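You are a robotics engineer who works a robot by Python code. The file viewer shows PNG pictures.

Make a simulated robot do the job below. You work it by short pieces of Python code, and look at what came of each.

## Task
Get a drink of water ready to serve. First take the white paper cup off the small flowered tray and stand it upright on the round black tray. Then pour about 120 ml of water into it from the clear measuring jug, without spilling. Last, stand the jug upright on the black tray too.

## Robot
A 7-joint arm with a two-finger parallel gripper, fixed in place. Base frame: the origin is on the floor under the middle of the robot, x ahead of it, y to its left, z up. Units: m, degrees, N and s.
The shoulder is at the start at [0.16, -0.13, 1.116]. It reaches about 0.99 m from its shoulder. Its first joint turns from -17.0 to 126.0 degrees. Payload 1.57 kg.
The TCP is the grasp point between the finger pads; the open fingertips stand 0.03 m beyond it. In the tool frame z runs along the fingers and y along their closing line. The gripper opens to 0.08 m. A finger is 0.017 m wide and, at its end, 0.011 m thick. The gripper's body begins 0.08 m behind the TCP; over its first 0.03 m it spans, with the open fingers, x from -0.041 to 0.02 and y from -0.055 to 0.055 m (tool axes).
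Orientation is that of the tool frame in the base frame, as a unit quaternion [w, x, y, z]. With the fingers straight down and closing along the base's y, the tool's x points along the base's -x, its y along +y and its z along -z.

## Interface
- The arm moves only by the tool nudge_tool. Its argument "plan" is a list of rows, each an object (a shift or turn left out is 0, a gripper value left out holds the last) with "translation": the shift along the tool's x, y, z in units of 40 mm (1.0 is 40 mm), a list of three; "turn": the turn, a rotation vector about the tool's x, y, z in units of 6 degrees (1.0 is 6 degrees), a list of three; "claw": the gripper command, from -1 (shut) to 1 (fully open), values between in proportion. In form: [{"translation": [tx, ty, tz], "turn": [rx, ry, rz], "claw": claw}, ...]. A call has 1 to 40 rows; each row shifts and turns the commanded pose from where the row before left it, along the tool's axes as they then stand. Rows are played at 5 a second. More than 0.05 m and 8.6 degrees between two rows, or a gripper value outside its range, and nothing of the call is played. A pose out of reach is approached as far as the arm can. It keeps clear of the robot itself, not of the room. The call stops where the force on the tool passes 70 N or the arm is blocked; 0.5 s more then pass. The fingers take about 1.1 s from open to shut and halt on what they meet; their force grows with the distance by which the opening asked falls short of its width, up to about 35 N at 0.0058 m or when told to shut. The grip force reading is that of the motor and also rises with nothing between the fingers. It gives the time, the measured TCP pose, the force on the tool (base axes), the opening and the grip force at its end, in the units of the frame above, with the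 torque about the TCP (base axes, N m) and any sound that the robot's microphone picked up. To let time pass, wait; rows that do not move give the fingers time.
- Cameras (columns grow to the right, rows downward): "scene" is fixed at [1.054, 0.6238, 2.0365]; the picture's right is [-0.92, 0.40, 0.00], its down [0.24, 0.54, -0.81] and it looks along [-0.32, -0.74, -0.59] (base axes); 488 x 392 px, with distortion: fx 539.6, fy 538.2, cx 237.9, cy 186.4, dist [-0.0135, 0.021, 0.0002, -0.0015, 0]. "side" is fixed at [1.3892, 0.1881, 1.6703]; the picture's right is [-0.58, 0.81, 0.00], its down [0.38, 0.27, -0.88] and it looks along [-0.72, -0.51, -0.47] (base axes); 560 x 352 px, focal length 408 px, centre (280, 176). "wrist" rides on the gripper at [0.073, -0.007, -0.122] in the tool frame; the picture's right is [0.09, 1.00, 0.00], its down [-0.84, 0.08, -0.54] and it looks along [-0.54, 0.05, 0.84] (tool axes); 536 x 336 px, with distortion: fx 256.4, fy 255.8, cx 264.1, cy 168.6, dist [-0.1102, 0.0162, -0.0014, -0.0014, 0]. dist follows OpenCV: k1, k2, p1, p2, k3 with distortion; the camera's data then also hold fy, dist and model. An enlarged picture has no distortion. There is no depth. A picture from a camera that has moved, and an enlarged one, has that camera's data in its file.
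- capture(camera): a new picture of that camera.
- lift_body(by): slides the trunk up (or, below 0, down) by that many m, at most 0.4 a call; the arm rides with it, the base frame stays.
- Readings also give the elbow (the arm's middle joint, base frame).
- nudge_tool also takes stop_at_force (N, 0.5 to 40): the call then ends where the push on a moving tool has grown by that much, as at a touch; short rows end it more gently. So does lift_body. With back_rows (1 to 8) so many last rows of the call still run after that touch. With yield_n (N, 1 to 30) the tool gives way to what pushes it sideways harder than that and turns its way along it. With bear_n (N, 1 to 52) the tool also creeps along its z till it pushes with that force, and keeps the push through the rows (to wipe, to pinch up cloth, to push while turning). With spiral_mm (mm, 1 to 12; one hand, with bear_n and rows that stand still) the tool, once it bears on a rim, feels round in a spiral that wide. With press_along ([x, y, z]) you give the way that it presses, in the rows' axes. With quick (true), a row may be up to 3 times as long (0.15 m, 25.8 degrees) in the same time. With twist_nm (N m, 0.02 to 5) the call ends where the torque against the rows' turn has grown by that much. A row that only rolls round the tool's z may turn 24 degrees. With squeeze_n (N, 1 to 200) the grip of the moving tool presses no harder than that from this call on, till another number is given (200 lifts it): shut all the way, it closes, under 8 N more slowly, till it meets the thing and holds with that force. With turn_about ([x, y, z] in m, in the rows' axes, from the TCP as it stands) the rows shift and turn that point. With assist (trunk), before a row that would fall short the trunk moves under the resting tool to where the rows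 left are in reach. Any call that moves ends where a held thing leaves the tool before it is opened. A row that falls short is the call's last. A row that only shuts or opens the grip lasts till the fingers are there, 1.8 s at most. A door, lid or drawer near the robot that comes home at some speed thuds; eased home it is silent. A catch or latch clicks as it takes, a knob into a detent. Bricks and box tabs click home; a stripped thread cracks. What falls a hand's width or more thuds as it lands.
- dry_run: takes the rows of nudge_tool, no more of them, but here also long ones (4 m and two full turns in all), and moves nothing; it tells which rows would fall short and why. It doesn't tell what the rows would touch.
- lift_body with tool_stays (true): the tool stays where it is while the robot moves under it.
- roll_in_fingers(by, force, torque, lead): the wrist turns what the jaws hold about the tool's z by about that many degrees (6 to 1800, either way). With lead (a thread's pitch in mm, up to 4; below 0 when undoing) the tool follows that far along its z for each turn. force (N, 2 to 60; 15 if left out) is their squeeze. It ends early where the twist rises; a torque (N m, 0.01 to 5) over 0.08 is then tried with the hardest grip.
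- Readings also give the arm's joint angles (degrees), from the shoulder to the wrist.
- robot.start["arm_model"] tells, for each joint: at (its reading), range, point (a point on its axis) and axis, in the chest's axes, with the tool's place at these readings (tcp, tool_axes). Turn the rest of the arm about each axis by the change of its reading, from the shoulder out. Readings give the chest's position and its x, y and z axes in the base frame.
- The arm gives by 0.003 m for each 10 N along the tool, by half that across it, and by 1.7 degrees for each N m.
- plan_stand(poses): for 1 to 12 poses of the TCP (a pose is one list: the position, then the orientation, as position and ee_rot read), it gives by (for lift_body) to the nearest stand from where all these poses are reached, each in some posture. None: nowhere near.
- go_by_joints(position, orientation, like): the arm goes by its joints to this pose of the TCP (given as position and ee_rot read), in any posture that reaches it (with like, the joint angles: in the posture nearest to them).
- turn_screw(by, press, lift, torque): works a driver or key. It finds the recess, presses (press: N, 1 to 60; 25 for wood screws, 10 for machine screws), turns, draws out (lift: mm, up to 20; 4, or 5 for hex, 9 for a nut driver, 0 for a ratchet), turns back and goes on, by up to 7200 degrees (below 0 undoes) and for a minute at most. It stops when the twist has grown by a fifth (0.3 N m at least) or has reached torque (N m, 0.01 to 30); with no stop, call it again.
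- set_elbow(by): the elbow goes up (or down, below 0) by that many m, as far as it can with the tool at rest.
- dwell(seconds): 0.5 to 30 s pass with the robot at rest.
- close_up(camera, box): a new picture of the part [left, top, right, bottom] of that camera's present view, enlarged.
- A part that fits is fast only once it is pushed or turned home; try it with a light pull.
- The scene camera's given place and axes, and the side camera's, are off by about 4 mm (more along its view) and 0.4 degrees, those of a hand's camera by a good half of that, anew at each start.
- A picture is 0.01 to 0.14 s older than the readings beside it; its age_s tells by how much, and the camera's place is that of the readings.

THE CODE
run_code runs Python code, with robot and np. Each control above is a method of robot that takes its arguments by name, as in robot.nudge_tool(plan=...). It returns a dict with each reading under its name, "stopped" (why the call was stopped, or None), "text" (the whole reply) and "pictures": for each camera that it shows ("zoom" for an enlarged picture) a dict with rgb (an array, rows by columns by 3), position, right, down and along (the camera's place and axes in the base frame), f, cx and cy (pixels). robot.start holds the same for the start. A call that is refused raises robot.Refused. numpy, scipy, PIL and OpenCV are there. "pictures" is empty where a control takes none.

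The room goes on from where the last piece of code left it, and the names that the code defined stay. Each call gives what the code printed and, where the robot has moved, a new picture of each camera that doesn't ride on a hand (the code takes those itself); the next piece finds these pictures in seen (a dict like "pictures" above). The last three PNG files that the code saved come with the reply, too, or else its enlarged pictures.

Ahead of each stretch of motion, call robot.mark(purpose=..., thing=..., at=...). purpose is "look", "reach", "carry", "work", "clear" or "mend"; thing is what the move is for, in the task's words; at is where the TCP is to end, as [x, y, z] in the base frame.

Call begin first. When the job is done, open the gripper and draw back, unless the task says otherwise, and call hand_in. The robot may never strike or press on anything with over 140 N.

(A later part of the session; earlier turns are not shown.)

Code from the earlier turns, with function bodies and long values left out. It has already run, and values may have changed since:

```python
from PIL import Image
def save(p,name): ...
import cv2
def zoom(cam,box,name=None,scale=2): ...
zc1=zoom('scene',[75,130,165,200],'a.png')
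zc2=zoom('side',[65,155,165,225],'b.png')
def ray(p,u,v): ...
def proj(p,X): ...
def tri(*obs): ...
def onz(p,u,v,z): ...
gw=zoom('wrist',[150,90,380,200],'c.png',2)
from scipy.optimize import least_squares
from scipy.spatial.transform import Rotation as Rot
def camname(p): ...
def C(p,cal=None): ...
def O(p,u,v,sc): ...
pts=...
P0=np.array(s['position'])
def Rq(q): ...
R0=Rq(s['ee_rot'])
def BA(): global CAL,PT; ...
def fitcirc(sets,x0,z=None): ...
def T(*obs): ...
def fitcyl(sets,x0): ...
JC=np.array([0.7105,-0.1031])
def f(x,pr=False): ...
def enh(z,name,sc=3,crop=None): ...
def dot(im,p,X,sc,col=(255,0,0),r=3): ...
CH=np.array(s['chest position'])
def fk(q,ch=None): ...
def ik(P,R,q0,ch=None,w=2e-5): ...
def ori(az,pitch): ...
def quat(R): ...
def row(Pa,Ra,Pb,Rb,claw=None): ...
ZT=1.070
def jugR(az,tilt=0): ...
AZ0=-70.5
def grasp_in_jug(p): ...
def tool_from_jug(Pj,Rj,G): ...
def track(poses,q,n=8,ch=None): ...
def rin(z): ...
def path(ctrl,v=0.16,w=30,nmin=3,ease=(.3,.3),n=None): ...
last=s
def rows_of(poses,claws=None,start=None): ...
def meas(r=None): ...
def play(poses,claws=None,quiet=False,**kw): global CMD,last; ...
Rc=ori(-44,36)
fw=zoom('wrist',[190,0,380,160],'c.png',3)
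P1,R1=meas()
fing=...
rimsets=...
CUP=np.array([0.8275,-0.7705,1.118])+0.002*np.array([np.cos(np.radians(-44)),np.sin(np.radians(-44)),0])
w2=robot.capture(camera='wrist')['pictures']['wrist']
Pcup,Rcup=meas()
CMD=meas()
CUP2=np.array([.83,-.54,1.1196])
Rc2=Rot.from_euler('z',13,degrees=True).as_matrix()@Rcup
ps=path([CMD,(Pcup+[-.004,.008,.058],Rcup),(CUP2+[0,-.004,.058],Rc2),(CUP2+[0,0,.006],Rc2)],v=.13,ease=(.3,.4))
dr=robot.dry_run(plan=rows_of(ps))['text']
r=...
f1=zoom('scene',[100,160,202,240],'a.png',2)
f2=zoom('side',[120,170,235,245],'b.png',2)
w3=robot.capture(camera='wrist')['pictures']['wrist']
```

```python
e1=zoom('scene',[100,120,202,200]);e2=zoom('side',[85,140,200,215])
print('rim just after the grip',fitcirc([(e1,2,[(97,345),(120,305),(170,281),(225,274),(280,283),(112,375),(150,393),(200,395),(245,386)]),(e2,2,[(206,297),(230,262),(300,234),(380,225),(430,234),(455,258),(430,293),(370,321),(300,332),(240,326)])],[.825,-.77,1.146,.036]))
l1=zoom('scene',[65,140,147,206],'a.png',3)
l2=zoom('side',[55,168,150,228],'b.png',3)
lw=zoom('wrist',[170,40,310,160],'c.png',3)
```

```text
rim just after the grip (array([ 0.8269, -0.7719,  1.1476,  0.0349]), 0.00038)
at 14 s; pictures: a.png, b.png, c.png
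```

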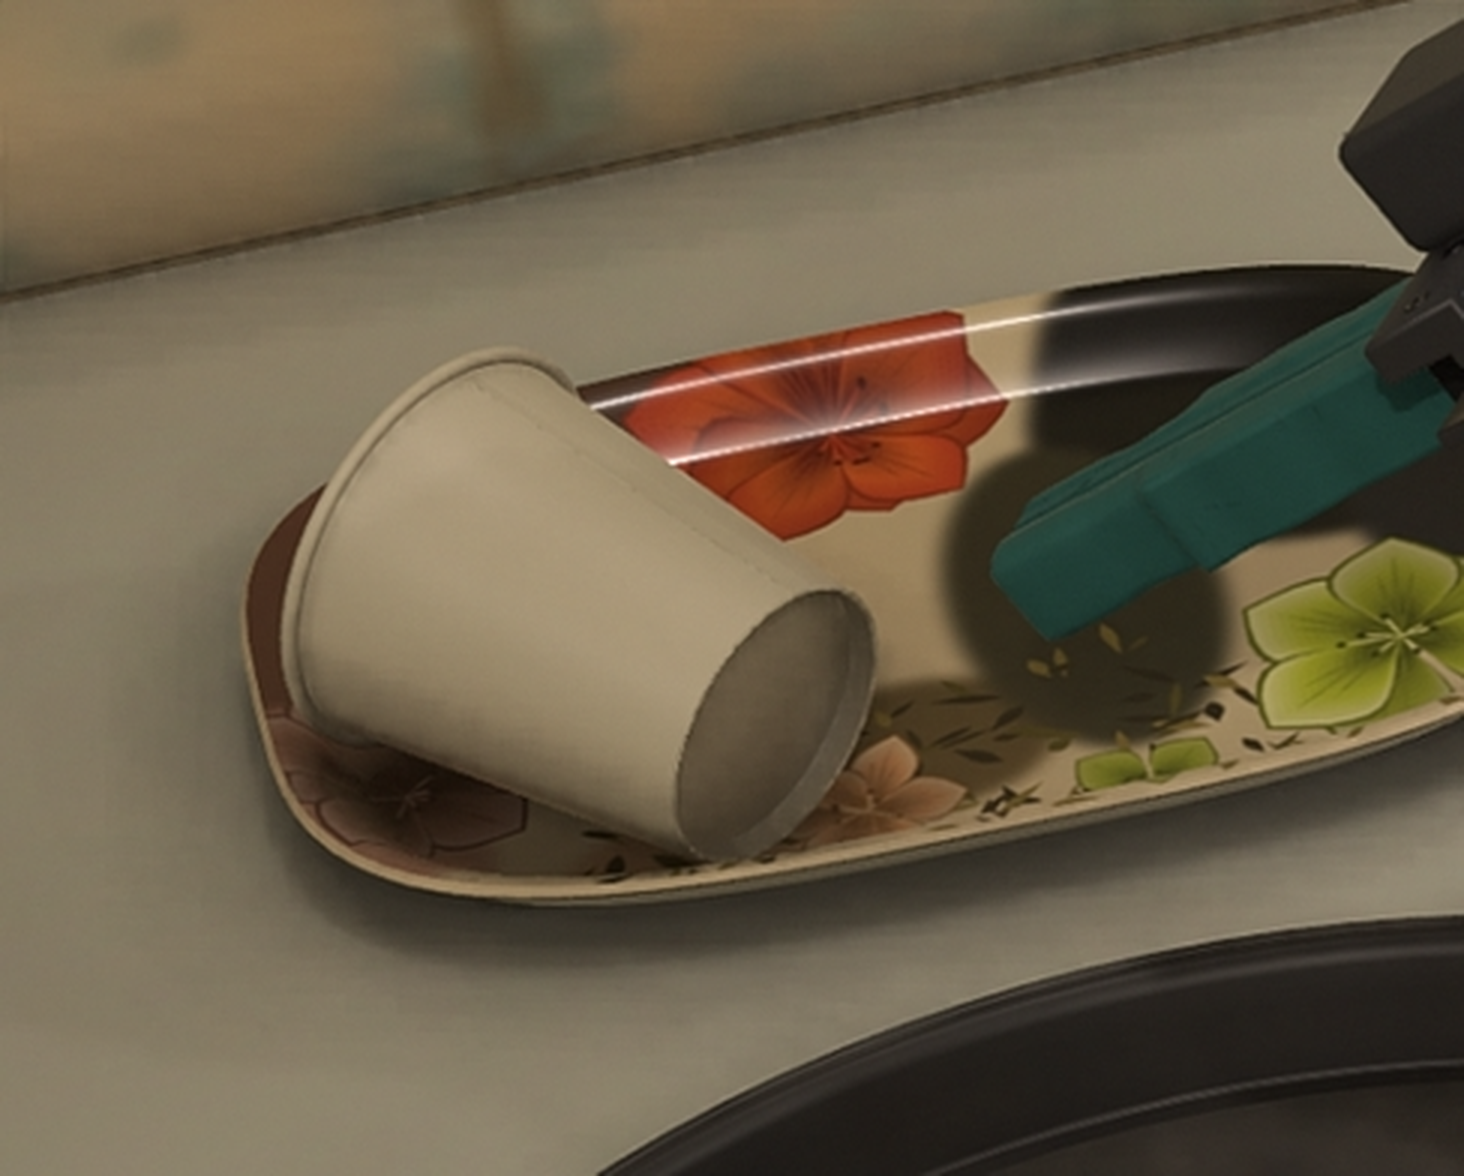

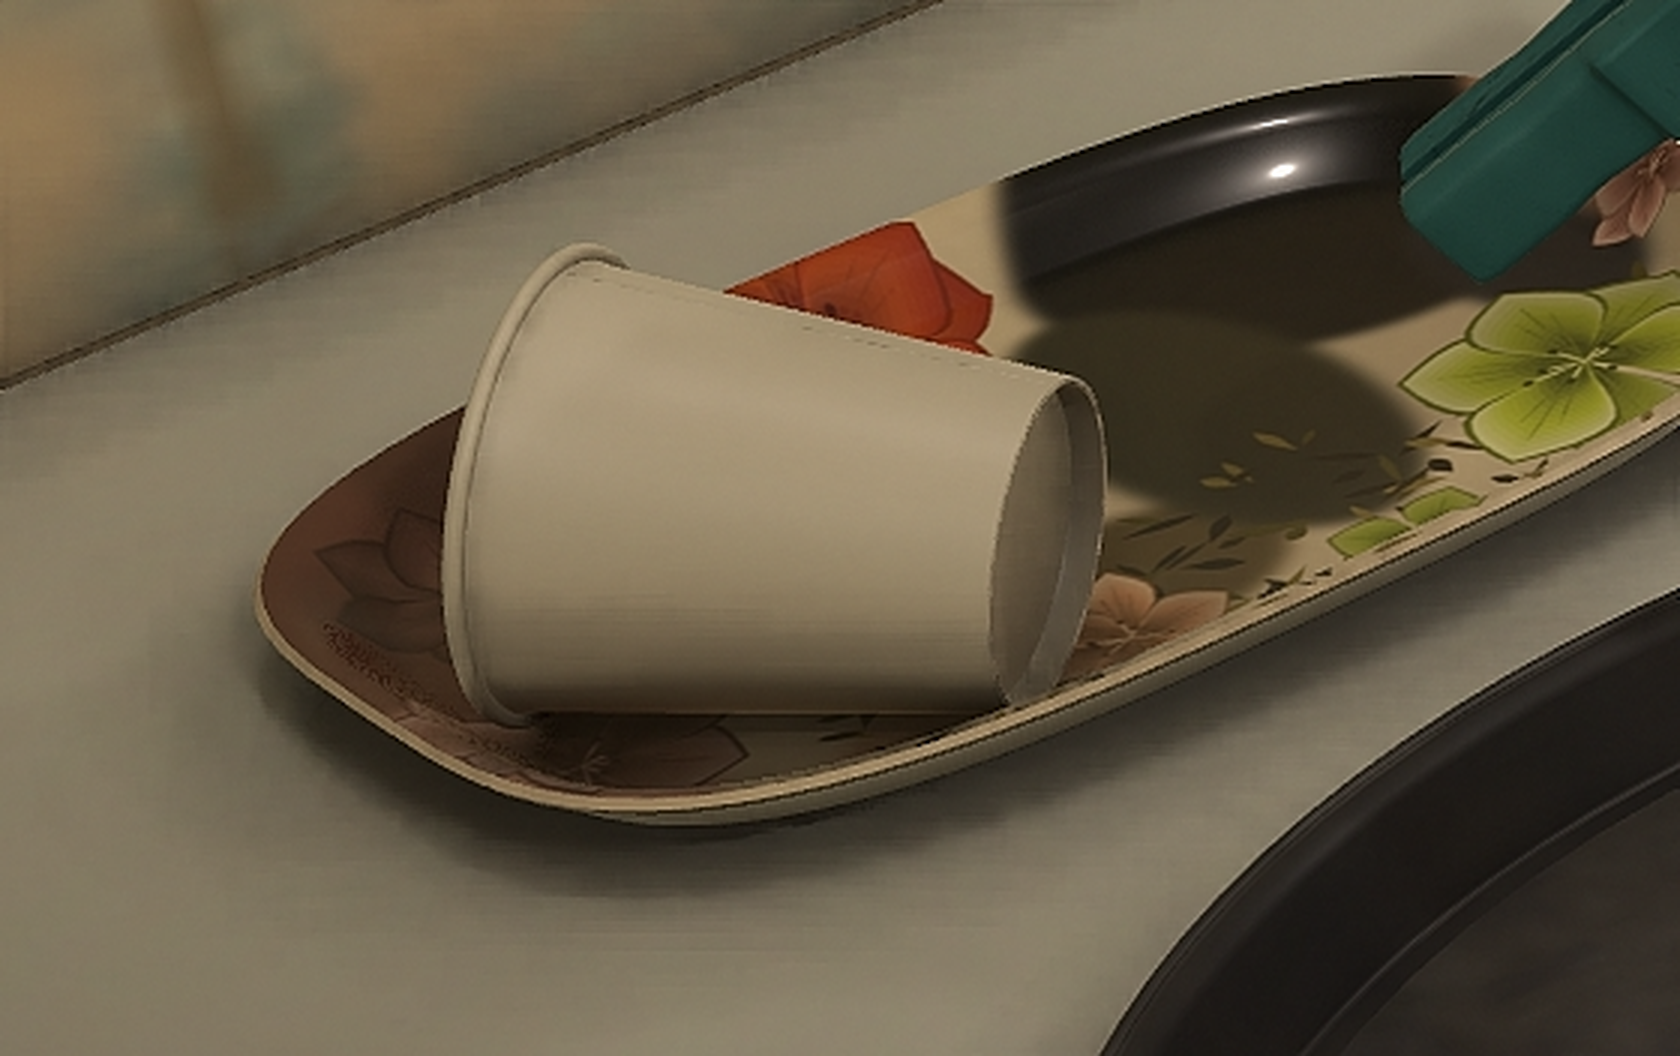

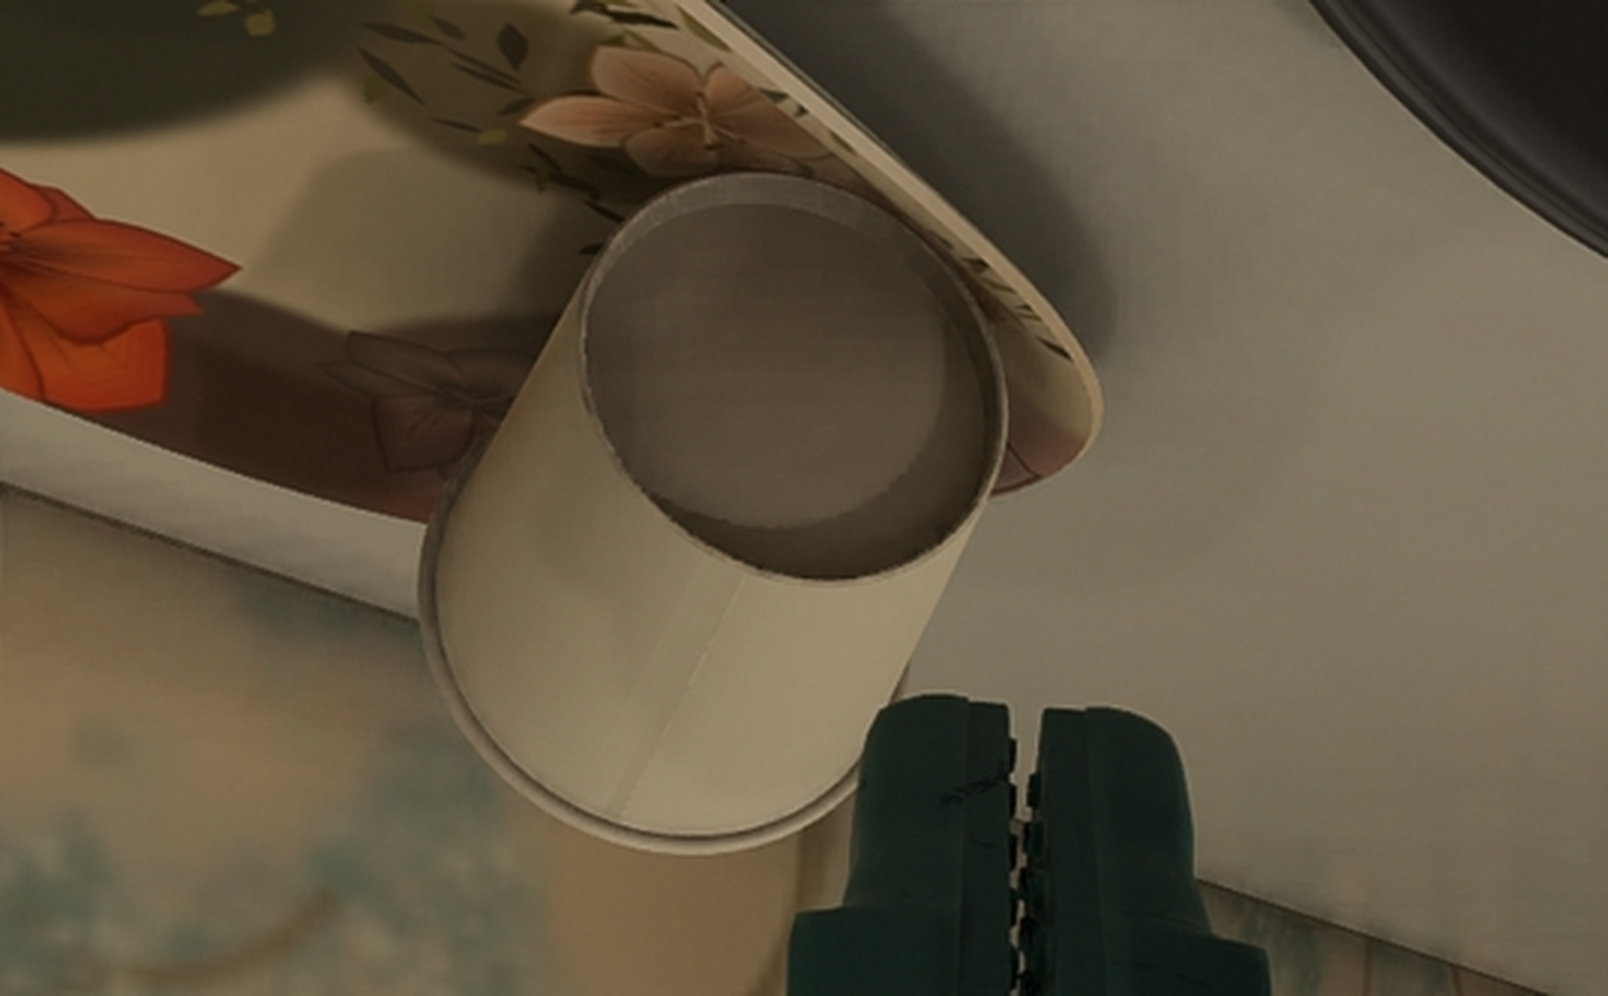

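```python
def fitcup(bot,rim,x0,H=0.0732,fixH=True):
    def rays(sets): 
        R=[ray(C(p),(u+.5)/sc-.5,(v+.5)/sc-.5) for p,sc,L in sets for u,v in L]; return R
    rb,rr=rays(bot),rays(rim)
    a=np.linspace(0,2*np.pi,1440,endpoint=False)
    def dist(R,c,n,r):
        e1=np.cross(n,[.3,.5,.8]);e1/=np.linalg.norm(e1);e2=np.cross(n,e1);X=c+r*(np.outer(np.cos(a),e1)+np.outer(np.sin(a),e2));out=[]
        for o,d in R:
            dd=np.linalg.norm(np.cross(X-o,d),axis=1).min(); h=o+d*((c-o)@n)/(d@n); out.append(dd*np.sign(np.linalg.norm(h-c)-r))
        return np.array(out)
    def f(x):
        n=x[3:]/np.linalg.norm(x[3:])
        return np.r_[dist(rb,x[:3],n,.026),dist(rr,x[:3]+H*n,n,.0355)-.0015,(np.linalg.norm(x[3:])-1)*.1]
    so=least_squares(f,x0,diff_step=1e-4); n=so.x[3:]/np.linalg.norm(so.x[3:])
    print('bottom',so.x[:3],'axis',n,'az',np.degrees(np.arctan2(n[1],n[0])).round(1),'el',np.degrees(np.arcsin(n[2])).round(1),'top',so.x[:3]+H*n,'rms',np.sqrt(np.mean(so.fun**2)).round(5))
    return so.x[:3],n
B,N=fitcup([(l1,3,[(830,590),(877,650),(850,762),(790,836),(720,862),(677,800),(705,700),(765,620)]),
(l2,3,[(1070,381),(1107,470),(1092,600),(1060,683),(992,620),(1003,510),(1030,420)]),
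(lw,3,[(750,173),(900,213),(1006,410),(950,541),(830,581),(680,527),(582,350),(630,215)])],
[(l1,3,[(500,346),(420,380),(330,478),(282,620),(305,722),(560,372)]),(l2,3,[(585,243),(520,295),(463,410),(441,570),(470,700),(520,728)]),(lw,3,[(419,590),(450,715),(550,816),(690,855),(820,818),(440,500)])],[.89,-.75,1.1,.7,-.7,.14])
print('green',T(O(l1,1400,637,3),O(l2,1585,362,3)),PT['green'])
print('red tip',T(O(l1,950,311,3),O(l2,905,223,3)))
for z in (1.085,1.09):
    print(z)
    print(np.array([onz(C(l1),u/3,v/3,z)[:2] for u,v in [(243,600),(290,810),(400,880),(550,897),(800,870),(1100,820),(1400,728),(950,311)]]).round(3).tolist())
    print(np.array([onz(C(l2),u/3,v/3,z)[:2] for u,v in [(258,590),(330,690),(480,785),(640,812),(850,770),(1100,685),(1400,550),(905,223)]]).round(3).tolist())
    print(np.array([onz(C(lw),u/3,v/3,z)[:2] for u,v in [(720,0),(900,160),(1060,315),(1103,410),(1040,482),(200,468)]]).round(3).tolist())
print('dist',np.hypot(*(B[:2]-[.16,-.13])),np.degrees(np.arctan2(B[1]+.13,B[0]-.16)))
print(max(np.linalg.norm(fk([40,60,0,a,0,0,0])[2][5]-fk([40,60,0,a,0,0,0])[2][1]) for a in range(2,30)))
```

```text
bottom [ 0.8853 -0.7198  1.0991] axis [ 0.588  -0.7926  0.1612] az -53.4 el 9.3 top [ 0.9283 -0.7778  1.1109] rms 0.00072
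green (array([ 0.7756, -0.7392,  1.0733]), [0.0, 0.0]) [ 0.7764 -0.739   1.0741]
red tip (array([ 0.8263, -0.85  ,  1.0871]), [0.0005, 0.0005])
1.085
[[0.959, -0.813], [0.963, -0.748], [0.95, -0.721], [0.928, -0.706], [0.889, -0.697], [0.839, -0.691], [0.786, -0.696], [0.826, -0.854]]
[[0.953, -0.829], [0.962, -0.793], [0.964, -0.75], [0.954, -0.724], [0.929, -0.709], [0.894, -0.7], [0.842, -0.696], [0.825, -0.852]]
[[0.842, -0.695], [0.874, -0.698], [0.914, -0.704], [0.943, -0.715], [0.964, -0.739], [0.905, -0.867]]
1.09
[[0.96, -0.806], [0.964, -0.741], [0.951, -0.714], [0.929, -0.699], [0.889, -0.69], [0.84, -0.684], [0.788, -0.689], [0.827, -0.846]]
[[0.957, -0.82], [0.966, -0.784], [0.967, -0.742], [0.958, -0.716], [0.933, -0.702], [0.898, -0.692], [0.847, -0.688], [0.83, -0.843]]
[[0.836, -0.689], [0.866, -0.692], [0.904, -0.697], [0.932, -0.708], [0.952, -0.731], [0.896, -0.852]]
dist 0.9348357745737327 -39.11641639841944
0.7640766794625061
at 14 s; pictures: none, as the robot has not moved
```

```python
m1=zoom('scene',[140,140,222,206],'a.png',3)
m2=zoom('side',[160,125,255,205],'b.png',3)
Pn,Rn=meas()
print(((proj(C(m1),Pn+Rn@[.073,-.007,-.122])+.5)*3).round(),((proj(C(m2),Pn+Rn@[.073,-.007,-.122])+.5)*3).round())
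qn=np.array(last['joint angles'])
for s1,az,p in ((.032,-48,30),(.034,-48,30),(.032,-50,30),(.030,-50,31)):
    R=ori(az,p); tip=B+s1*N+[0,0,.002]; Pg1=tip-.03*R[:,2]
    q,e=ik(Pg1,R,qn); print(s1,az,p,Pg1,q.round(1),round(e,4),robot.dry_run(plan=[row(Pn,Rn,Pg1,R)])['text'])
```

```text
[[709. 531.]] [[741. 471.]]
0.032 -48 30 [ 0.8867 -0.7258  1.1213] [ 32.8  68.9 -19.6  27.4   5.7  25.8  14.6] 0.0 every row is in reach
0.034 -48 30 [ 0.8879 -0.7274  1.1216] [ 33.3  69.9 -19.2  25.2   5.1  27.   14.9] 0.0 every row is in reach
0.032 -50 30 [ 0.8874 -0.7252  1.1213] [ 32.   69.9 -22.   25.6   4.2  27.4  19. ] 0.0 every row is in reach
0.03 -50 31 [ 0.8864 -0.7239  1.1214] [ 32.4  70.1 -21.1  24.5   3.8  29.2  18.8] 0.0 every row is in reach
at 14 s; pictures: scene, side, a.png, b.png
```

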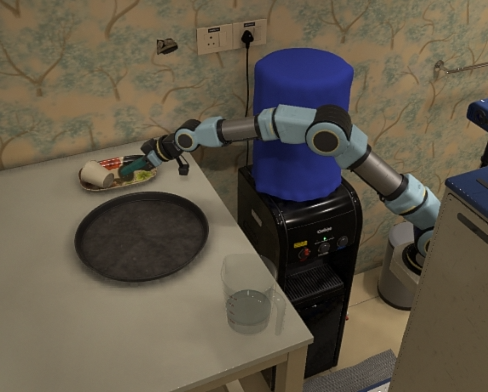

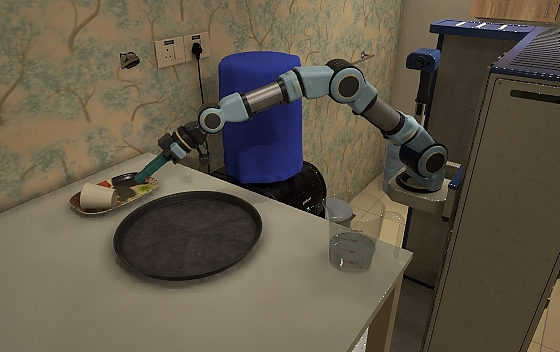

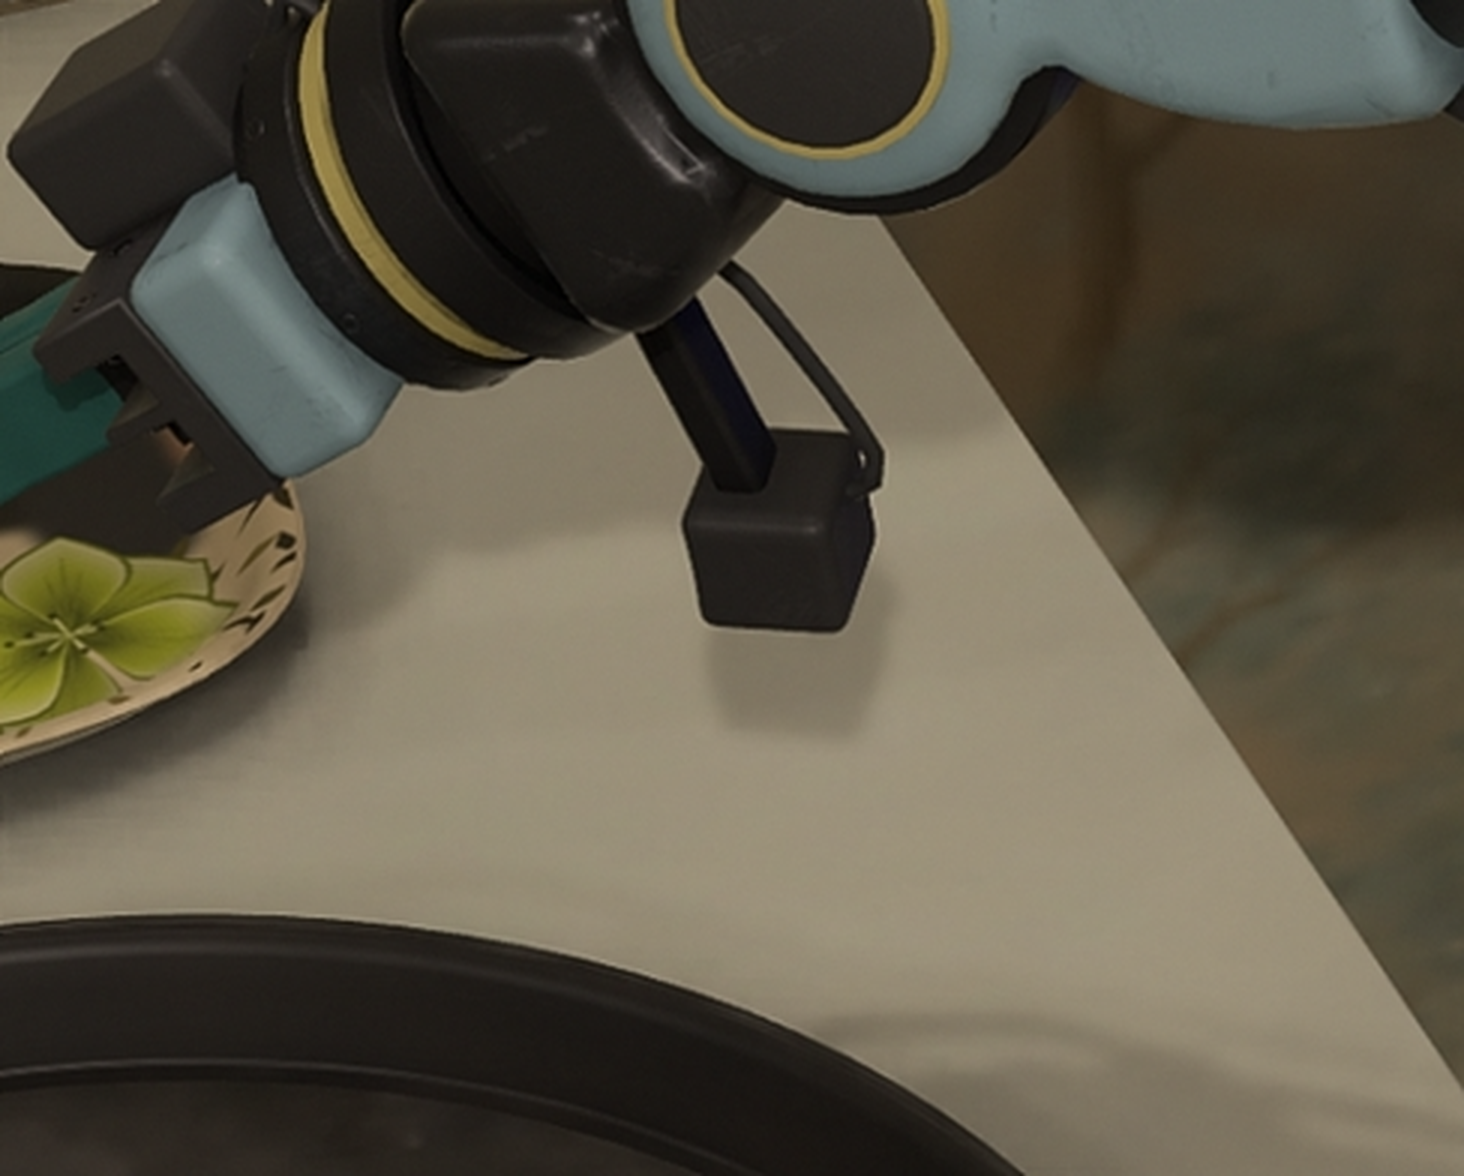

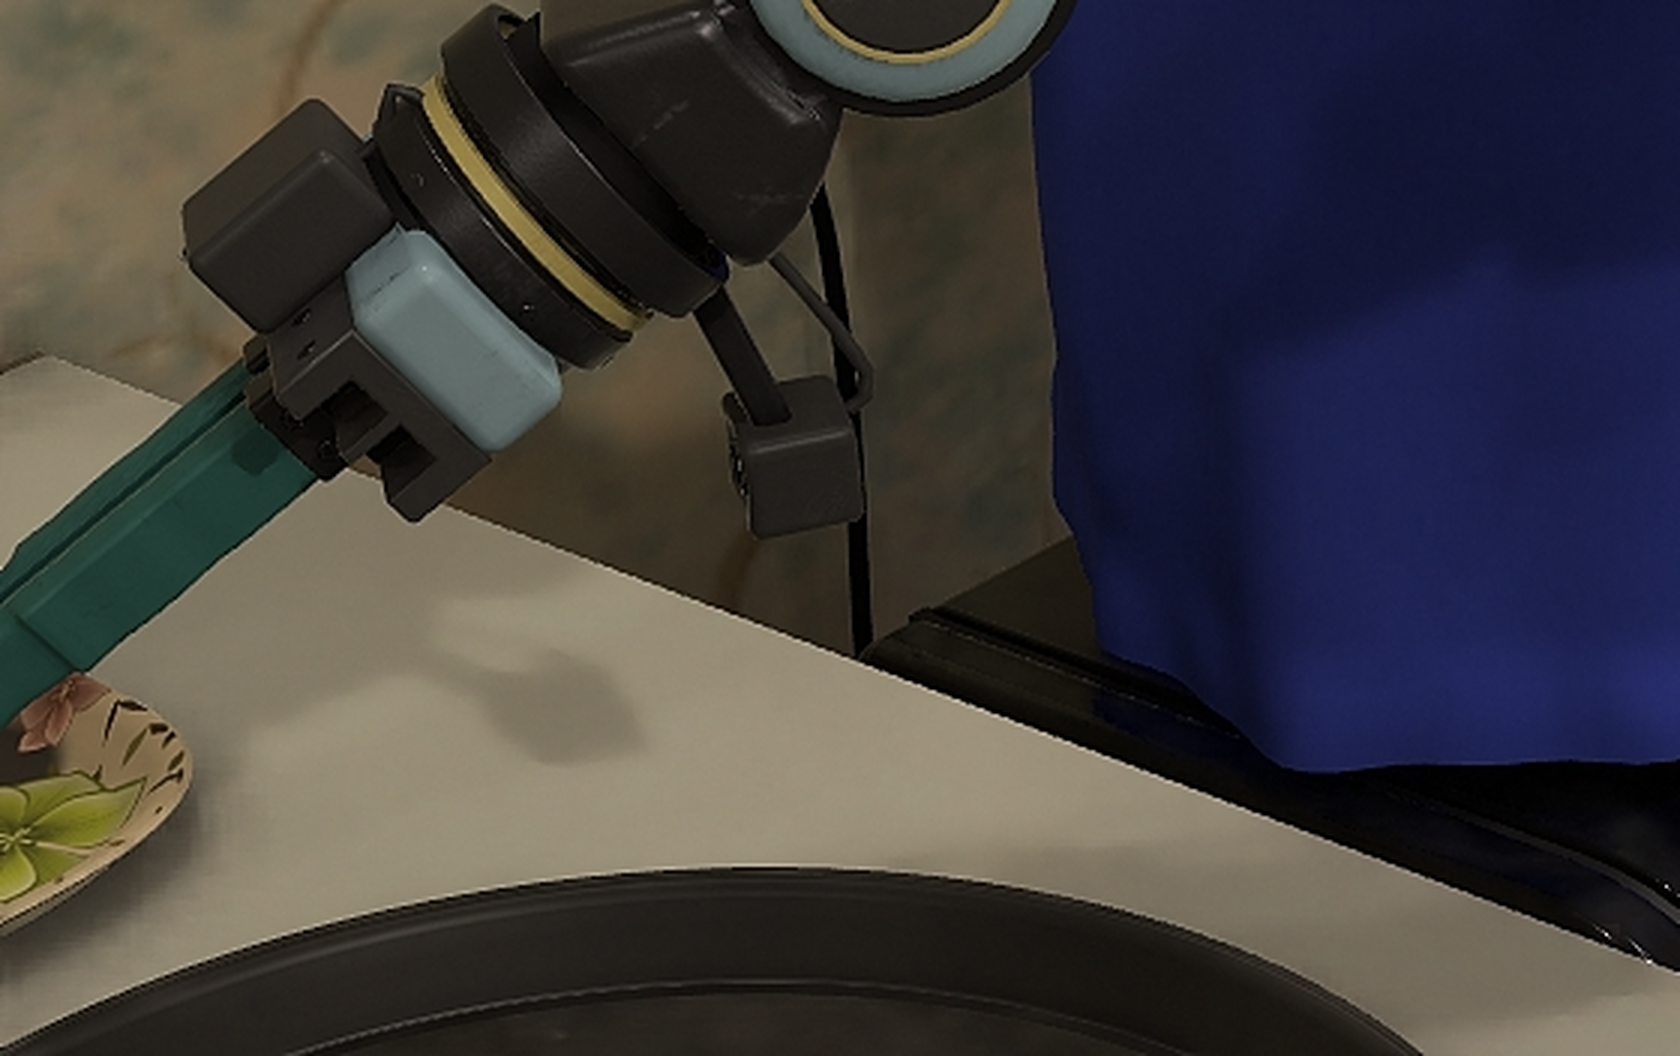

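```python
CAMC=[]
for a,b in (((703,626),(752,539)),((846,632),(864,518))):
    X,e=T(O(m1,*a,3),O(m2,*b,3)); CAMC.append(Rn.T@(X-Pn)); print(CAMC[-1],e)
CAMC=np.array(CAMC)
RG1=ori(-50,30); PG1=B+.033*N+[0,0,.002]-.03*RG1[:,2]
print(PG1,PG1+CAMC@RG1.T)
for Lxy,laz in (((.775,-.43),30),((.775,-.43),20),((.765,-.44),25),((.775,-.40),20)):
    tipL=np.r_[Lxy,1.1075]; RL=ori(laz,30); PL=tipL-.03*RL[:,2]
    d=np.array([np.cos(np.radians(laz)),np.sin(np.radians(laz)),0])
    P2=tipL+.006*d; R2=ori(laz,113)
    seq=[(Pn,Rn),(PG1,RG1),(PG1+[-.01,.01,.04],RG1),((PG1+PL)/2+[0,0,.04],ori((laz-50)/2,30)),(PL+[0,0,.04],RL),(PL,RL),(tipL,ori(laz,70)),(P2,R2),(P2+[0.01,-.02,.03],ori(laz-5,90)),(CUP2+[0,0,.02],ori(0,32)),(CUP2,ori(0,32))]
    print(Lxy,laz,robot.dry_run(plan=[row(*a,*b) for a,b in zip(seq[:-1],seq[1:])])['text'])
    for (q,e),(P,R) in zip(track(seq,qn),seq[1:]): print('  ',P.round(3),q.round(0),round(e,4),fk(q)[2][3].round(2),fk(q)[2][5].round(2))
```

```text
[ 0.0838 -0.0004 -0.1147] [0.0004, 0.0004]
[ 0.0964 -0.002  -0.1339] [0.0, 0.0]
[ 0.888  -0.726   1.1214] [[ 0.7969 -0.6181  1.1062]
 [ 0.781  -0.6015  1.1049]]
(0.775, -0.43) 30 every row is in reach
   [ 0.888 -0.726  1.121] [ 32.  71. -25.  24.   9.  28.  18.] 0.0 [ 0.48 -0.35  1.22] [ 0.76 -0.58  1.23]
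   [ 0.878 -0.716  1.161] [ 30.  64. -25.  31.   9.  28.  16.] 0.0 [ 0.48 -0.33  1.26] [ 0.75 -0.57  1.27]
   [ 0.82  -0.585  1.162] [ 68.  49.  47.  76.   1.  14. -41.] 0.0 [ 0.31 -0.41  1.36] [ 0.63 -0.55  1.27]
   [ 0.753 -0.443  1.162] [ 84.  58.  75.  86.  -2.  39. -68.] 0.0 [ 0.23 -0.47  1.32] [ 0.58 -0.54  1.27]
   [ 0.753 -0.443  1.122] [ 84.  61.  73.  88.  -3.  35. -70.] 0.0 [ 0.24 -0.48  1.3 ] [ 0.58 -0.54  1.23]
   [ 0.775 -0.43   1.108] [ 55.  48.  47.  68. -19.  63. -47.] 0.0 [ 0.36 -0.38  1.36] [ 0.71 -0.47  1.32]
   [ 0.78  -0.427  1.108] [ 22.  70.  26.  12. -43. 114. -53.] 0.0021 [ 0.53 -0.26  1.22] [ 0.85 -0.38  1.31]
   [ 0.79  -0.447  1.138] [ 27.  70.  34.   2. -34. 110. -51.] 0.0097 [ 0.52 -0.29  1.22] [ 0.8  -0.45  1.36]
   [ 0.83 -0.54  1.14] [ 43.  75.  51.   2. -10.  77. -47.] 0.0793 [ 0.47 -0.38  1.2 ] [ 0.71 -0.62  1.3 ]
   [ 0.83 -0.54  1.12] [ 43.  77.  46.   2.  -5.  76. -49.] 0.0824 [ 0.47 -0.38  1.18] [ 0.71 -0.63  1.28]
(0.775, -0.43) 20 would fall short: row 7, 8 (row 7: the arm is stretched; short by 0.001 m and 5.0 degrees; another posture of the arm reaches the last pose; with assist the robot looks for a place from which the rows are in reach)
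   [ 0.888 -0.726  1.121] [ 32.  71. -25.  24.   9.  28.  18.] 0.0 [ 0.48 -0.35  1.22] [ 0.76 -0.58  1.23]
   [ 0.878 -0.716  1.161] [ 30.  64. -25.  31.   9.  28.  16.] 0.0 [ 0.48 -0.33  1.26] [ 0.75 -0.57  1.27]
   [ 0.819 -0.582  1.162] [ 64.  45.  41.  78.   0.   9. -33.] 0.0 [ 0.32 -0.39  1.38] [ 0.63 -0.53  1.27]
   [ 0.751 -0.439  1.162] [ 87.  54.  75.  94.  -5.  26. -58.] 0.0 [ 0.22 -0.46  1.34] [ 0.57 -0.51  1.27]
   [ 0.751 -0.439  1.122] [ 86.  58.  73.  96.  -7.  22. -60.] 0.0 [ 0.22 -0.47  1.32] [ 0.57 -0.51  1.23]
   [ 0.775 -0.43   1.108] [ 55.  46.  45.  71. -20.  59. -36.] 0.0 [ 0.36 -0.37  1.38] [ 0.7  -0.46  1.32]
   [ 0.781 -0.428  1.108] [ 23.  70.  25.  12. -40. 115. -43.] 0.0102 [ 0.53 -0.27  1.22] [ 0.85 -0.39  1.31]
   [ 0.791 -0.448  1.138] [ 27.  70.  33.   2. -32. 110. -41.] 0.0092 [ 0.52 -0.29  1.22] [ 0.8  -0.45  1.36]
   [ 0.83 -0.54  1.14] [ 43.  75.  50.   2.  -9.  77. -47.] 0.0793 [ 0.47 -0.38  1.2 ] [ 0.71 -0.62  1.3 ]
   [ 0.83 -0.54  1.12] [ 43.  77.  46.   2.  -5.  76. -49.] 0.0824 [ 0.47 -0.38  1.18] [ 0.71 -0.63  1.28]
(0.765, -0.44) 25 every row is in reach
   [ 0.888 -0.726  1.121] [ 32.  71. -25.  24.   9.  28.  18.] 0.0 [ 0.48 -0.35  1.22] [ 0.76 -0.58  1.23]
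   [ 0.878 -0.716  1.161] [ 30.  64. -25.  31.   9.  28.  16.] 0.0 [ 0.48 -0.33  1.26] [ 0.75 -0.57  1.27]
   [ 0.815 -0.589  1.162] [ 67.  47.  45.  77.   1.  11. -38.] 0.0 [ 0.31 -0.41  1.37] [ 0.62 -0.55  1.27]
   [ 0.741 -0.451  1.162] [ 87.  57.  75.  90.  -3.  33. -64.] 0.0 [ 0.22 -0.47  1.33] [ 0.56 -0.53  1.27]
   [ 0.741 -0.451  1.122] [ 87.  60.  74.  92.  -5.  30. -66.] 0.0 [ 0.22 -0.48  1.31] [ 0.56 -0.53  1.23]
   [ 0.765 -0.44   1.108] [ 57.  47.  47.  70. -20.  61. -42.] 0.0 [ 0.35 -0.38  1.37] [ 0.7  -0.47  1.32]
   [ 0.77  -0.437  1.108] [ 24.  70.  26.  12. -42. 115. -49.] 0.0023 [ 0.52 -0.27  1.22] [ 0.85 -0.4   1.31]
   [ 0.78  -0.457  1.138] [ 28.  70.  10.   2. -10. 111. -48.] 0.0123 [ 0.51 -0.31  1.22] [ 0.8  -0.47  1.37]
   [ 0.83 -0.54  1.14] [ 42.  75.  29.   2.  12.  77. -48.] 0.0793 [ 0.47 -0.38  1.19] [ 0.71 -0.62  1.3 ]
   [ 0.83 -0.54  1.12] [ 42.  77.  28.   2.  13.  77. -49.] 0.0824 [ 0.47 -0.39  1.18] [ 0.71 -0.63  1.28]
(0.775, -0.4) 20 every row is in reach
   [ 0.888 -0.726  1.121] [ 32.  71. -25.  24.   9.  28.  18.] 0.0 [ 0.48 -0.35  1.22] [ 0.76 -0.58  1.23]
   [ 0.878 -0.716  1.161] [ 30.  64. -25.  31.   9.  28.  16.] 0.0 [ 0.48 -0.33  1.26] [ 0.75 -0.57  1.27]
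   [ 0.819 -0.567  1.162] [ 64.  44.  41.  81.  -1.   7. -31.] 0.0 [ 0.32 -0.39  1.39] [ 0.63 -0.52  1.27]
   [ 0.751 -0.409  1.162] [ 87.  53.  76.  98.  -7.  22. -54.] 0.0 [ 0.22 -0.46  1.35] [ 0.57 -0.48  1.27]
   [ 0.751 -0.409  1.122] [ 86.  56.  74. 100.  -9.  18. -56.] 0.0 [ 0.22 -0.47  1.33] [ 0.57 -0.48  1.23]
   [ 0.775 -0.4    1.108] [ 55.  44.  46.  75. -20.  56. -33.] 0.0 [ 0.36 -0.36  1.39] [ 0.7  -0.43  1.32]
   [ 0.781 -0.398  1.108] [ 19.  69.   6.  13. -21. 115. -43.] 0.0032 [ 0.53 -0.25  1.23] [ 0.86 -0.37  1.31]
   [ 0.791 -0.418  1.138] [ 24.  70.  -4.   2.   4. 112. -40.] 0.0177 [ 0.52 -0.29  1.22] [ 0.81 -0.43  1.37]
   [ 0.83 -0.54  1.14] [ 42.  75.  16.   2.  25.  77. -48.] 0.0793 [ 0.46 -0.39  1.19] [ 0.71 -0.62  1.3 ]
   [ 0.83 -0.54  1.12] [ 42.  76.  17.   2.  24.  77. -49.] 0.0824 [ 0.46 -0.39  1.17] [ 0.71 -0.63  1.28]
at 14 s; pictures: scene, side
```

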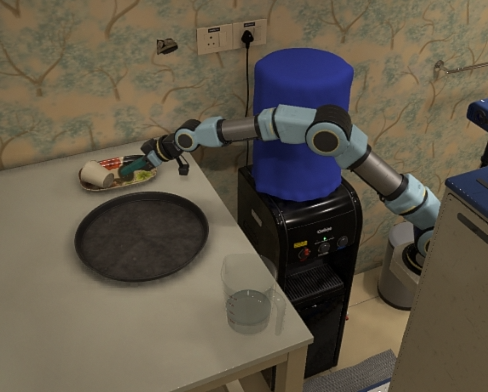

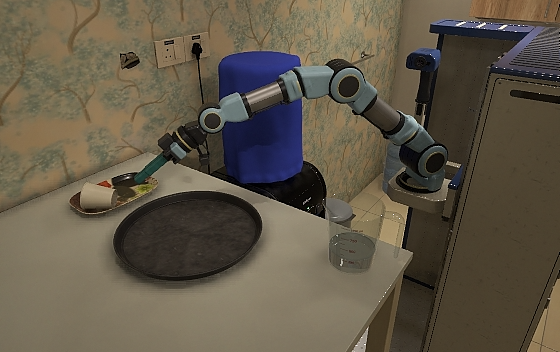

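```python
def show(seq,q,ch,n=14):
    for (q,e),(P,R) in zip(track(seq,q,n,ch),seq[1:]):
        J=fk(q,ch)[2]; print('  ',P.round(3),q.round(0),round(e,4),'elb',J[3].round(2),'wr',J[5].round(2))
    return q
for dz in (.09,):
  ch=CH+[0,0,dz]; q=qn.copy()
  for t in np.linspace(0,1,8): q,_=ik(Pn,Rn,q,CH+[0,0,dz*t])
  print(dz,q.round(0))
  for Lxy,laz,p1 in (((.752,-.415),-20,32),((.752,-.42),-5,32),((.752,-.425),10,32)):
    RG1=ori(-50,p1); PG1=B+.036*N+[0,0,.002]-.03*RG1[:,2]
    tipL=np.r_[Lxy,1.1075]; RL=ori(laz,p1); PL=tipL-.03*RL[:,2]
    d=np.array([np.cos(np.radians(laz)),np.sin(np.radians(laz)),0])
    R2=ori(laz,112);P2=tipL+.008*d-.008*R2[:,2]
    G=grasp_in_jug(56);Pg,Rg=tool_from_jug(np.r_[JC,ZT],jugR(AZ0),G); Rf=ori(-28,31)
    seq=[(Pn,Rn),(PG1,RG1),(PG1+[-.01,.01,.04],RG1),((PG1+PL)/2+[0,0,.04],ori((laz-50)/2,p1)),(PL+[0,0,.04],RL),(PL,RL),(tipL,ori(laz,70)),(P2,R2),(P2+[0.0,-.01,.02],ori(laz-2,90)),(CUP2+[0,0,.02],Rf),(CUP2,Rf),(CUP2-.08*Rf[:,2],Rf),(np.array([.615,-.2,1.265]),ori(-5,54)),(Pg-.08*Rg[:,2],Rg),(Pg,Rg)]
    print(Lxy,laz); show(seq,q,ch)
```

```text
0.09 [ 37.  49.  -1.  70.  10.   7. -10.]
(0.752, -0.415) -20
   [ 0.89  -0.729  1.123] [ 31.  77. -29.  26.  14.  24.  17.] 0.0 elb [ 0.49 -0.35  1.27] wr [ 0.77 -0.58  1.24]
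   [ 0.88  -0.719  1.163] [ 29.  69. -27.  36.  14.  21.  14.] 0.0 elb [ 0.49 -0.33  1.32] wr [ 0.76 -0.57  1.28]
   [ 0.809 -0.568  1.163] [33. 41. -2. 89.  3. -8. -2.] 0.0 elb [ 0.41 -0.29  1.48] wr [ 0.65 -0.46  1.28]
   [ 0.728 -0.406  1.163] [ 39.  26.  13. 120.  -9. -23.  -0.] 0.0 elb [ 0.33 -0.26  1.55] wr [ 0.55 -0.34  1.28]
   [ 0.728 -0.406  1.123] [ 38.  30.  11. 121.  -8. -29.  -2.] 0.0 elb [ 0.35 -0.27  1.53] wr [ 0.55 -0.34  1.24]
   [ 0.752 -0.415  1.108] [33. 37. 10. 91. -7. 33. -1.] 0.0 elb [ 0.39 -0.28  1.5 ] wr [ 0.68 -0.39  1.32]
   [ 0.762 -0.419  1.115] [ 26.  71.   8.  22.  -9. 109.  -4.] 0.0 elb [ 0.51 -0.3   1.3 ] wr [ 0.84 -0.45  1.32]
   [ 0.762 -0.429  1.135] [31. 48.  9. 63. -7. 70. -0.] 0.0 elb [ 0.44 -0.29  1.45] wr [ 0.76 -0.43  1.36]
   [ 0.83 -0.54  1.14] [ 37.  44.   6.  90.  -7. -12.   1.] 0.0 elb [ 0.41 -0.31  1.47] wr [ 0.66 -0.45  1.26]
   [ 0.83 -0.54  1.12] [ 36.  46.   6.  90.  -7. -14.   1.] 0.0 elb [ 0.42 -0.31  1.46] wr [ 0.66 -0.45  1.24]
   [ 0.769 -0.508  1.161] [ 38.  34.   6. 104.  -7. -17.   1.] 0.0 elb [ 0.37 -0.29  1.52] wr [ 0.6  -0.42  1.28]
   [ 0.615 -0.2    1.265] [ 62.  -7.  48. 128.  24.  22. -27.] 0.0 elb [ 0.18 -0.1   1.61] wr [ 0.48 -0.19  1.45]
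   [ 0.635 -0.029  1.222] [ 45.   6.  57. 127.   1.  17. -10.] 0.0 elb [ 0.23 -0.15  1.61] wr [ 0.52 -0.07  1.41]
   [ 0.677 -0.014  1.156] [ 15.  17.  29. 124. -22.   8.  12.] 0.0 elb [ 0.31 -0.15  1.58] wr [ 0.56 -0.06  1.34]
(0.752, -0.42) -5
   [ 0.89  -0.729  1.123] [ 31.  77. -29.  26.  14.  24.  17.] 0.0 elb [ 0.49 -0.35  1.27] wr [ 0.77 -0.58  1.24]
   [ 0.88  -0.719  1.163] [ 29.  69. -27.  36.  14.  21.  14.] 0.0 elb [ 0.49 -0.33  1.32] wr [ 0.76 -0.57  1.28]
   [ 0.808 -0.573  1.163] [ 48.  43.  17.  88.  -3.  -7. -10.] 0.0 elb [ 0.37 -0.34  1.48] wr [ 0.64 -0.49  1.28]
   [ 0.727 -0.418  1.163] [ 73.  37.  48. 116. -25. -13. -12.] 0.0 elb [ 0.26 -0.37  1.51] wr [ 0.54 -0.4   1.28]
   [ 0.727 -0.418  1.123] [ 70.  40.  44. 117. -24. -18. -15.] 0.0 elb [ 0.28 -0.38  1.5 ] wr [ 0.54 -0.4   1.24]
   [ 0.752 -0.42   1.108] [ 49.  42.  31.  89. -21.  37.  -8.] 0.0 elb [ 0.37 -0.34  1.49] wr [ 0.68 -0.41  1.32]
   [ 0.763 -0.421  1.115] [ 28.  70.  22.  26. -26. 107. -14.] 0.0 elb [ 0.51 -0.3   1.31] wr [ 0.85 -0.43  1.32]
   [ 0.763 -0.431  1.135] [ 40.  50.  27.  62. -22.  72.  -8.] 0.0 elb [ 0.43 -0.33  1.44] wr [ 0.76 -0.43  1.36]
   [ 0.83 -0.54  1.14] [ 33.  44.   1.  90. -17. -13.  13.] 0.0 elb [ 0.42 -0.3   1.47] wr [ 0.66 -0.45  1.26]
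   [ 0.83 -0.54  1.12] [ 33.  45.  -0.  90. -16. -15.  13.] 0.0 elb [ 0.42 -0.3   1.46] wr [ 0.66 -0.45  1.24]
   [ 0.769 -0.508  1.161] [ 33.  34.  -1. 104. -16. -18.  13.] 0.0 elb [ 0.38 -0.27  1.52] wr [ 0.6  -0.42  1.28]
   [ 0.615 -0.2    1.265] [ 70.  -8.  55. 128.  29.  23. -31.] 0.0 elb [ 0.18 -0.09  1.61] wr [ 0.48 -0.19  1.45]
   [ 0.635 -0.029  1.222] [ 50.   6.  63. 127.  -3.  17.  -6.] 0.0 elb [ 0.23 -0.16  1.61] wr [ 0.52 -0.07  1.41]
   [ 0.677 -0.014  1.156] [ 16.  17.  31. 124. -27.   8.  17.] 0.0 elb [ 0.31 -0.15  1.58] wr [ 0.56 -0.06  1.34]
(0.752, -0.425) 10
   [ 0.89  -0.729  1.123] [ 31.  77. -29.  26.  14.  24.  17.] 0.0 elb [ 0.49 -0.35  1.27] wr [ 0.77 -0.58  1.24]
   [ 0.88  -0.719  1.163] [ 29.  69. -27.  36.  14.  21.  14.] 0.0 elb [ 0.49 -0.33  1.32] wr [ 0.76 -0.57  1.28]
   [ 0.809 -0.579  1.163] [ 60.  47.  33.  86.  -7.  -3. -21.] 0.0 elb [ 0.34 -0.39  1.46] wr [ 0.63 -0.51  1.28]
   [ 0.727 -0.429  1.163] [ 88.  55.  69. 108. -24.   6. -37.] 0.0 elb [ 0.21 -0.46  1.43] wr [ 0.54 -0.46  1.28]
   [ 0.727 -0.429  1.123] [ 86.  58.  65. 109. -26.   2. -38.] 0.0 elb [ 0.22 -0.48  1.41] wr [ 0.54 -0.46  1.24]
   [ 0.752 -0.425  1.108] [ 57.  47.  42.  86. -26.  42. -22.] 0.0 elb [ 0.35 -0.38  1.46] wr [ 0.68 -0.44  1.32]
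   [ 0.763 -0.423  1.115] [ 30.  67.  28.  34. -35. 103. -25.] 0.0 elb [ 0.5  -0.3   1.33] wr [ 0.85 -0.41  1.32]
   [ 0.763 -0.433  1.135] [ 43.  52.  35.  62. -28.  74. -19.] 0.0 elb [ 0.42 -0.35  1.43] wr [ 0.76 -0.43  1.36]
   [ 0.83 -0.54  1.14] [ 33.  44.   0.  90. -17. -13.  14.] 0.0 elb [ 0.42 -0.3   1.47] wr [ 0.66 -0.45  1.26]
   [ 0.83 -0.54  1.12] [ 32.  45.  -1.  90. -17. -15.  14.] 0.0 elb [ 0.43 -0.3   1.46] wr [ 0.66 -0.45  1.24]
   [ 0.769 -0.508  1.161] [ 32.  34.  -2. 104. -16. -18.  14.] 0.0 elb [ 0.38 -0.27  1.52] wr [ 0.6  -0.42  1.28]
   [ 0.615 -0.2    1.265] [ 71.  -8.  56. 128.  30.  23. -32.] 0.0 elb [ 0.18 -0.09  1.61] wr [ 0.48 -0.19  1.45]
   [ 0.635 -0.029  1.222] [ 50.   7.  63. 127.  -4.  17.  -6.] 0.0 elb [ 0.23 -0.16  1.61] wr [ 0.52 -0.07  1.41]
   [ 0.677 -0.014  1.156] [ 17.  17.  31. 124. -27.   8.  17.] 0.0 elb [ 0.31 -0.15  1.58] wr [ 0.56 -0.06  1.34]
at 14 s; pictures: none, as the robot has not moved
```

```python
RG1=ori(-51,32); PG1=B+.035*N+[0,0,.002]-.03*RG1[:,2]
robot.mark(purpose='mend',thing='white paper cup',at=[float(v) for v in PG1])
last=robot.lift_body(by=0.09,tool_stays=True); print(last['text'])
CMD=meas()
ps=path([CMD,(PG1-.05*RG1[:,2],RG1)],v=.06,w=14)
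dr=robot.dry_run(plan=rows_of(ps+[(PG1,RG1)]))['text']; print(len(ps),dr)
if dr.startswith('every'): r=play(ps,[1]*len(ps))
def cupwire(Bc,n,k=40):
    a=np.linspace(0,2*np.pi,k,endpoint=False);e1=np.cross(n,[.3,.5,.8]);e1/=np.linalg.norm(e1);e2=np.cross(n,e1);U=np.outer(np.cos(a),e1)+np.outer(np.sin(a),e2)
    return np.r_[Bc+.026*U,Bc+.0732*n+.037*U]
def wshot(name,X=None,sc=3):
    w=robot.capture(camera='wrist')['pictures']['wrist'];im=cv2.resize(w['rgb'],None,fx=sc,fy=sc,interpolation=cv2.INTER_CUBIC)
    if X is not None: dot(im,w,X,sc,r=2)
    Image.fromarray(im).save(name);return w
w4=wshot('a.png',cupwire(B,N))
```

```text
time: 15.9
position: [0.8278, -0.6433, 1.176]
ee_rot: [0.433, 0.281, 0.845, -0.143]
force: [0.0, 0.4, 0.1]
wrist_torque: [0.0, 0.01, 0.0]
grip_width: 0.0
grasp_force: 0.0
joint angles: [37.6, 48.1, -0.5, 70.1, 10.0, 7.6, -10.3]
elbow: [0.419, -0.328, 1.4424]
trunk travel left (down, up): [-0.781, 0.009]
chest position: [0.1614, -0.0006, 1.2038]
chest axes: [[1.0, 0.0, -0.0006], [0.0, 1.0, 0.0003], [0.0006, -0.0003, 1.0]]
8 every row is in reach
time: 18.0
position: [0.862, -0.695, 1.1492]
ee_rot: [0.436, 0.375, 0.791, -0.209]
force: [0.6, 0.2, 0.4]
wrist_torque: [-0.01, 0.02, -0.02]
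grip_width: 0.0798
grasp_force: 0.0
joint angles: [23.8, 63.3, -29.8, 51.5, 16.8, 13.3, 12.3]
elbow: [0.4943, -0.2998, 1.355]
joints allow a turn about the tool's z of: [190.0, -240.0]
trunk travel left (down, up): [-0.781, 0.009]
chest position: [0.1615, -0.0006, 1.2038]
chest axes: [[1.0, 0.0001, -0.0007], [-0.0001, 1.0, 0.0003], [0.0007, -0.0003, 1.0]]
err mm [-1.2 -0.2  0.1] deg [0.   0.27 0.15]
at 18 s; pictures: scene, side, a.png
```

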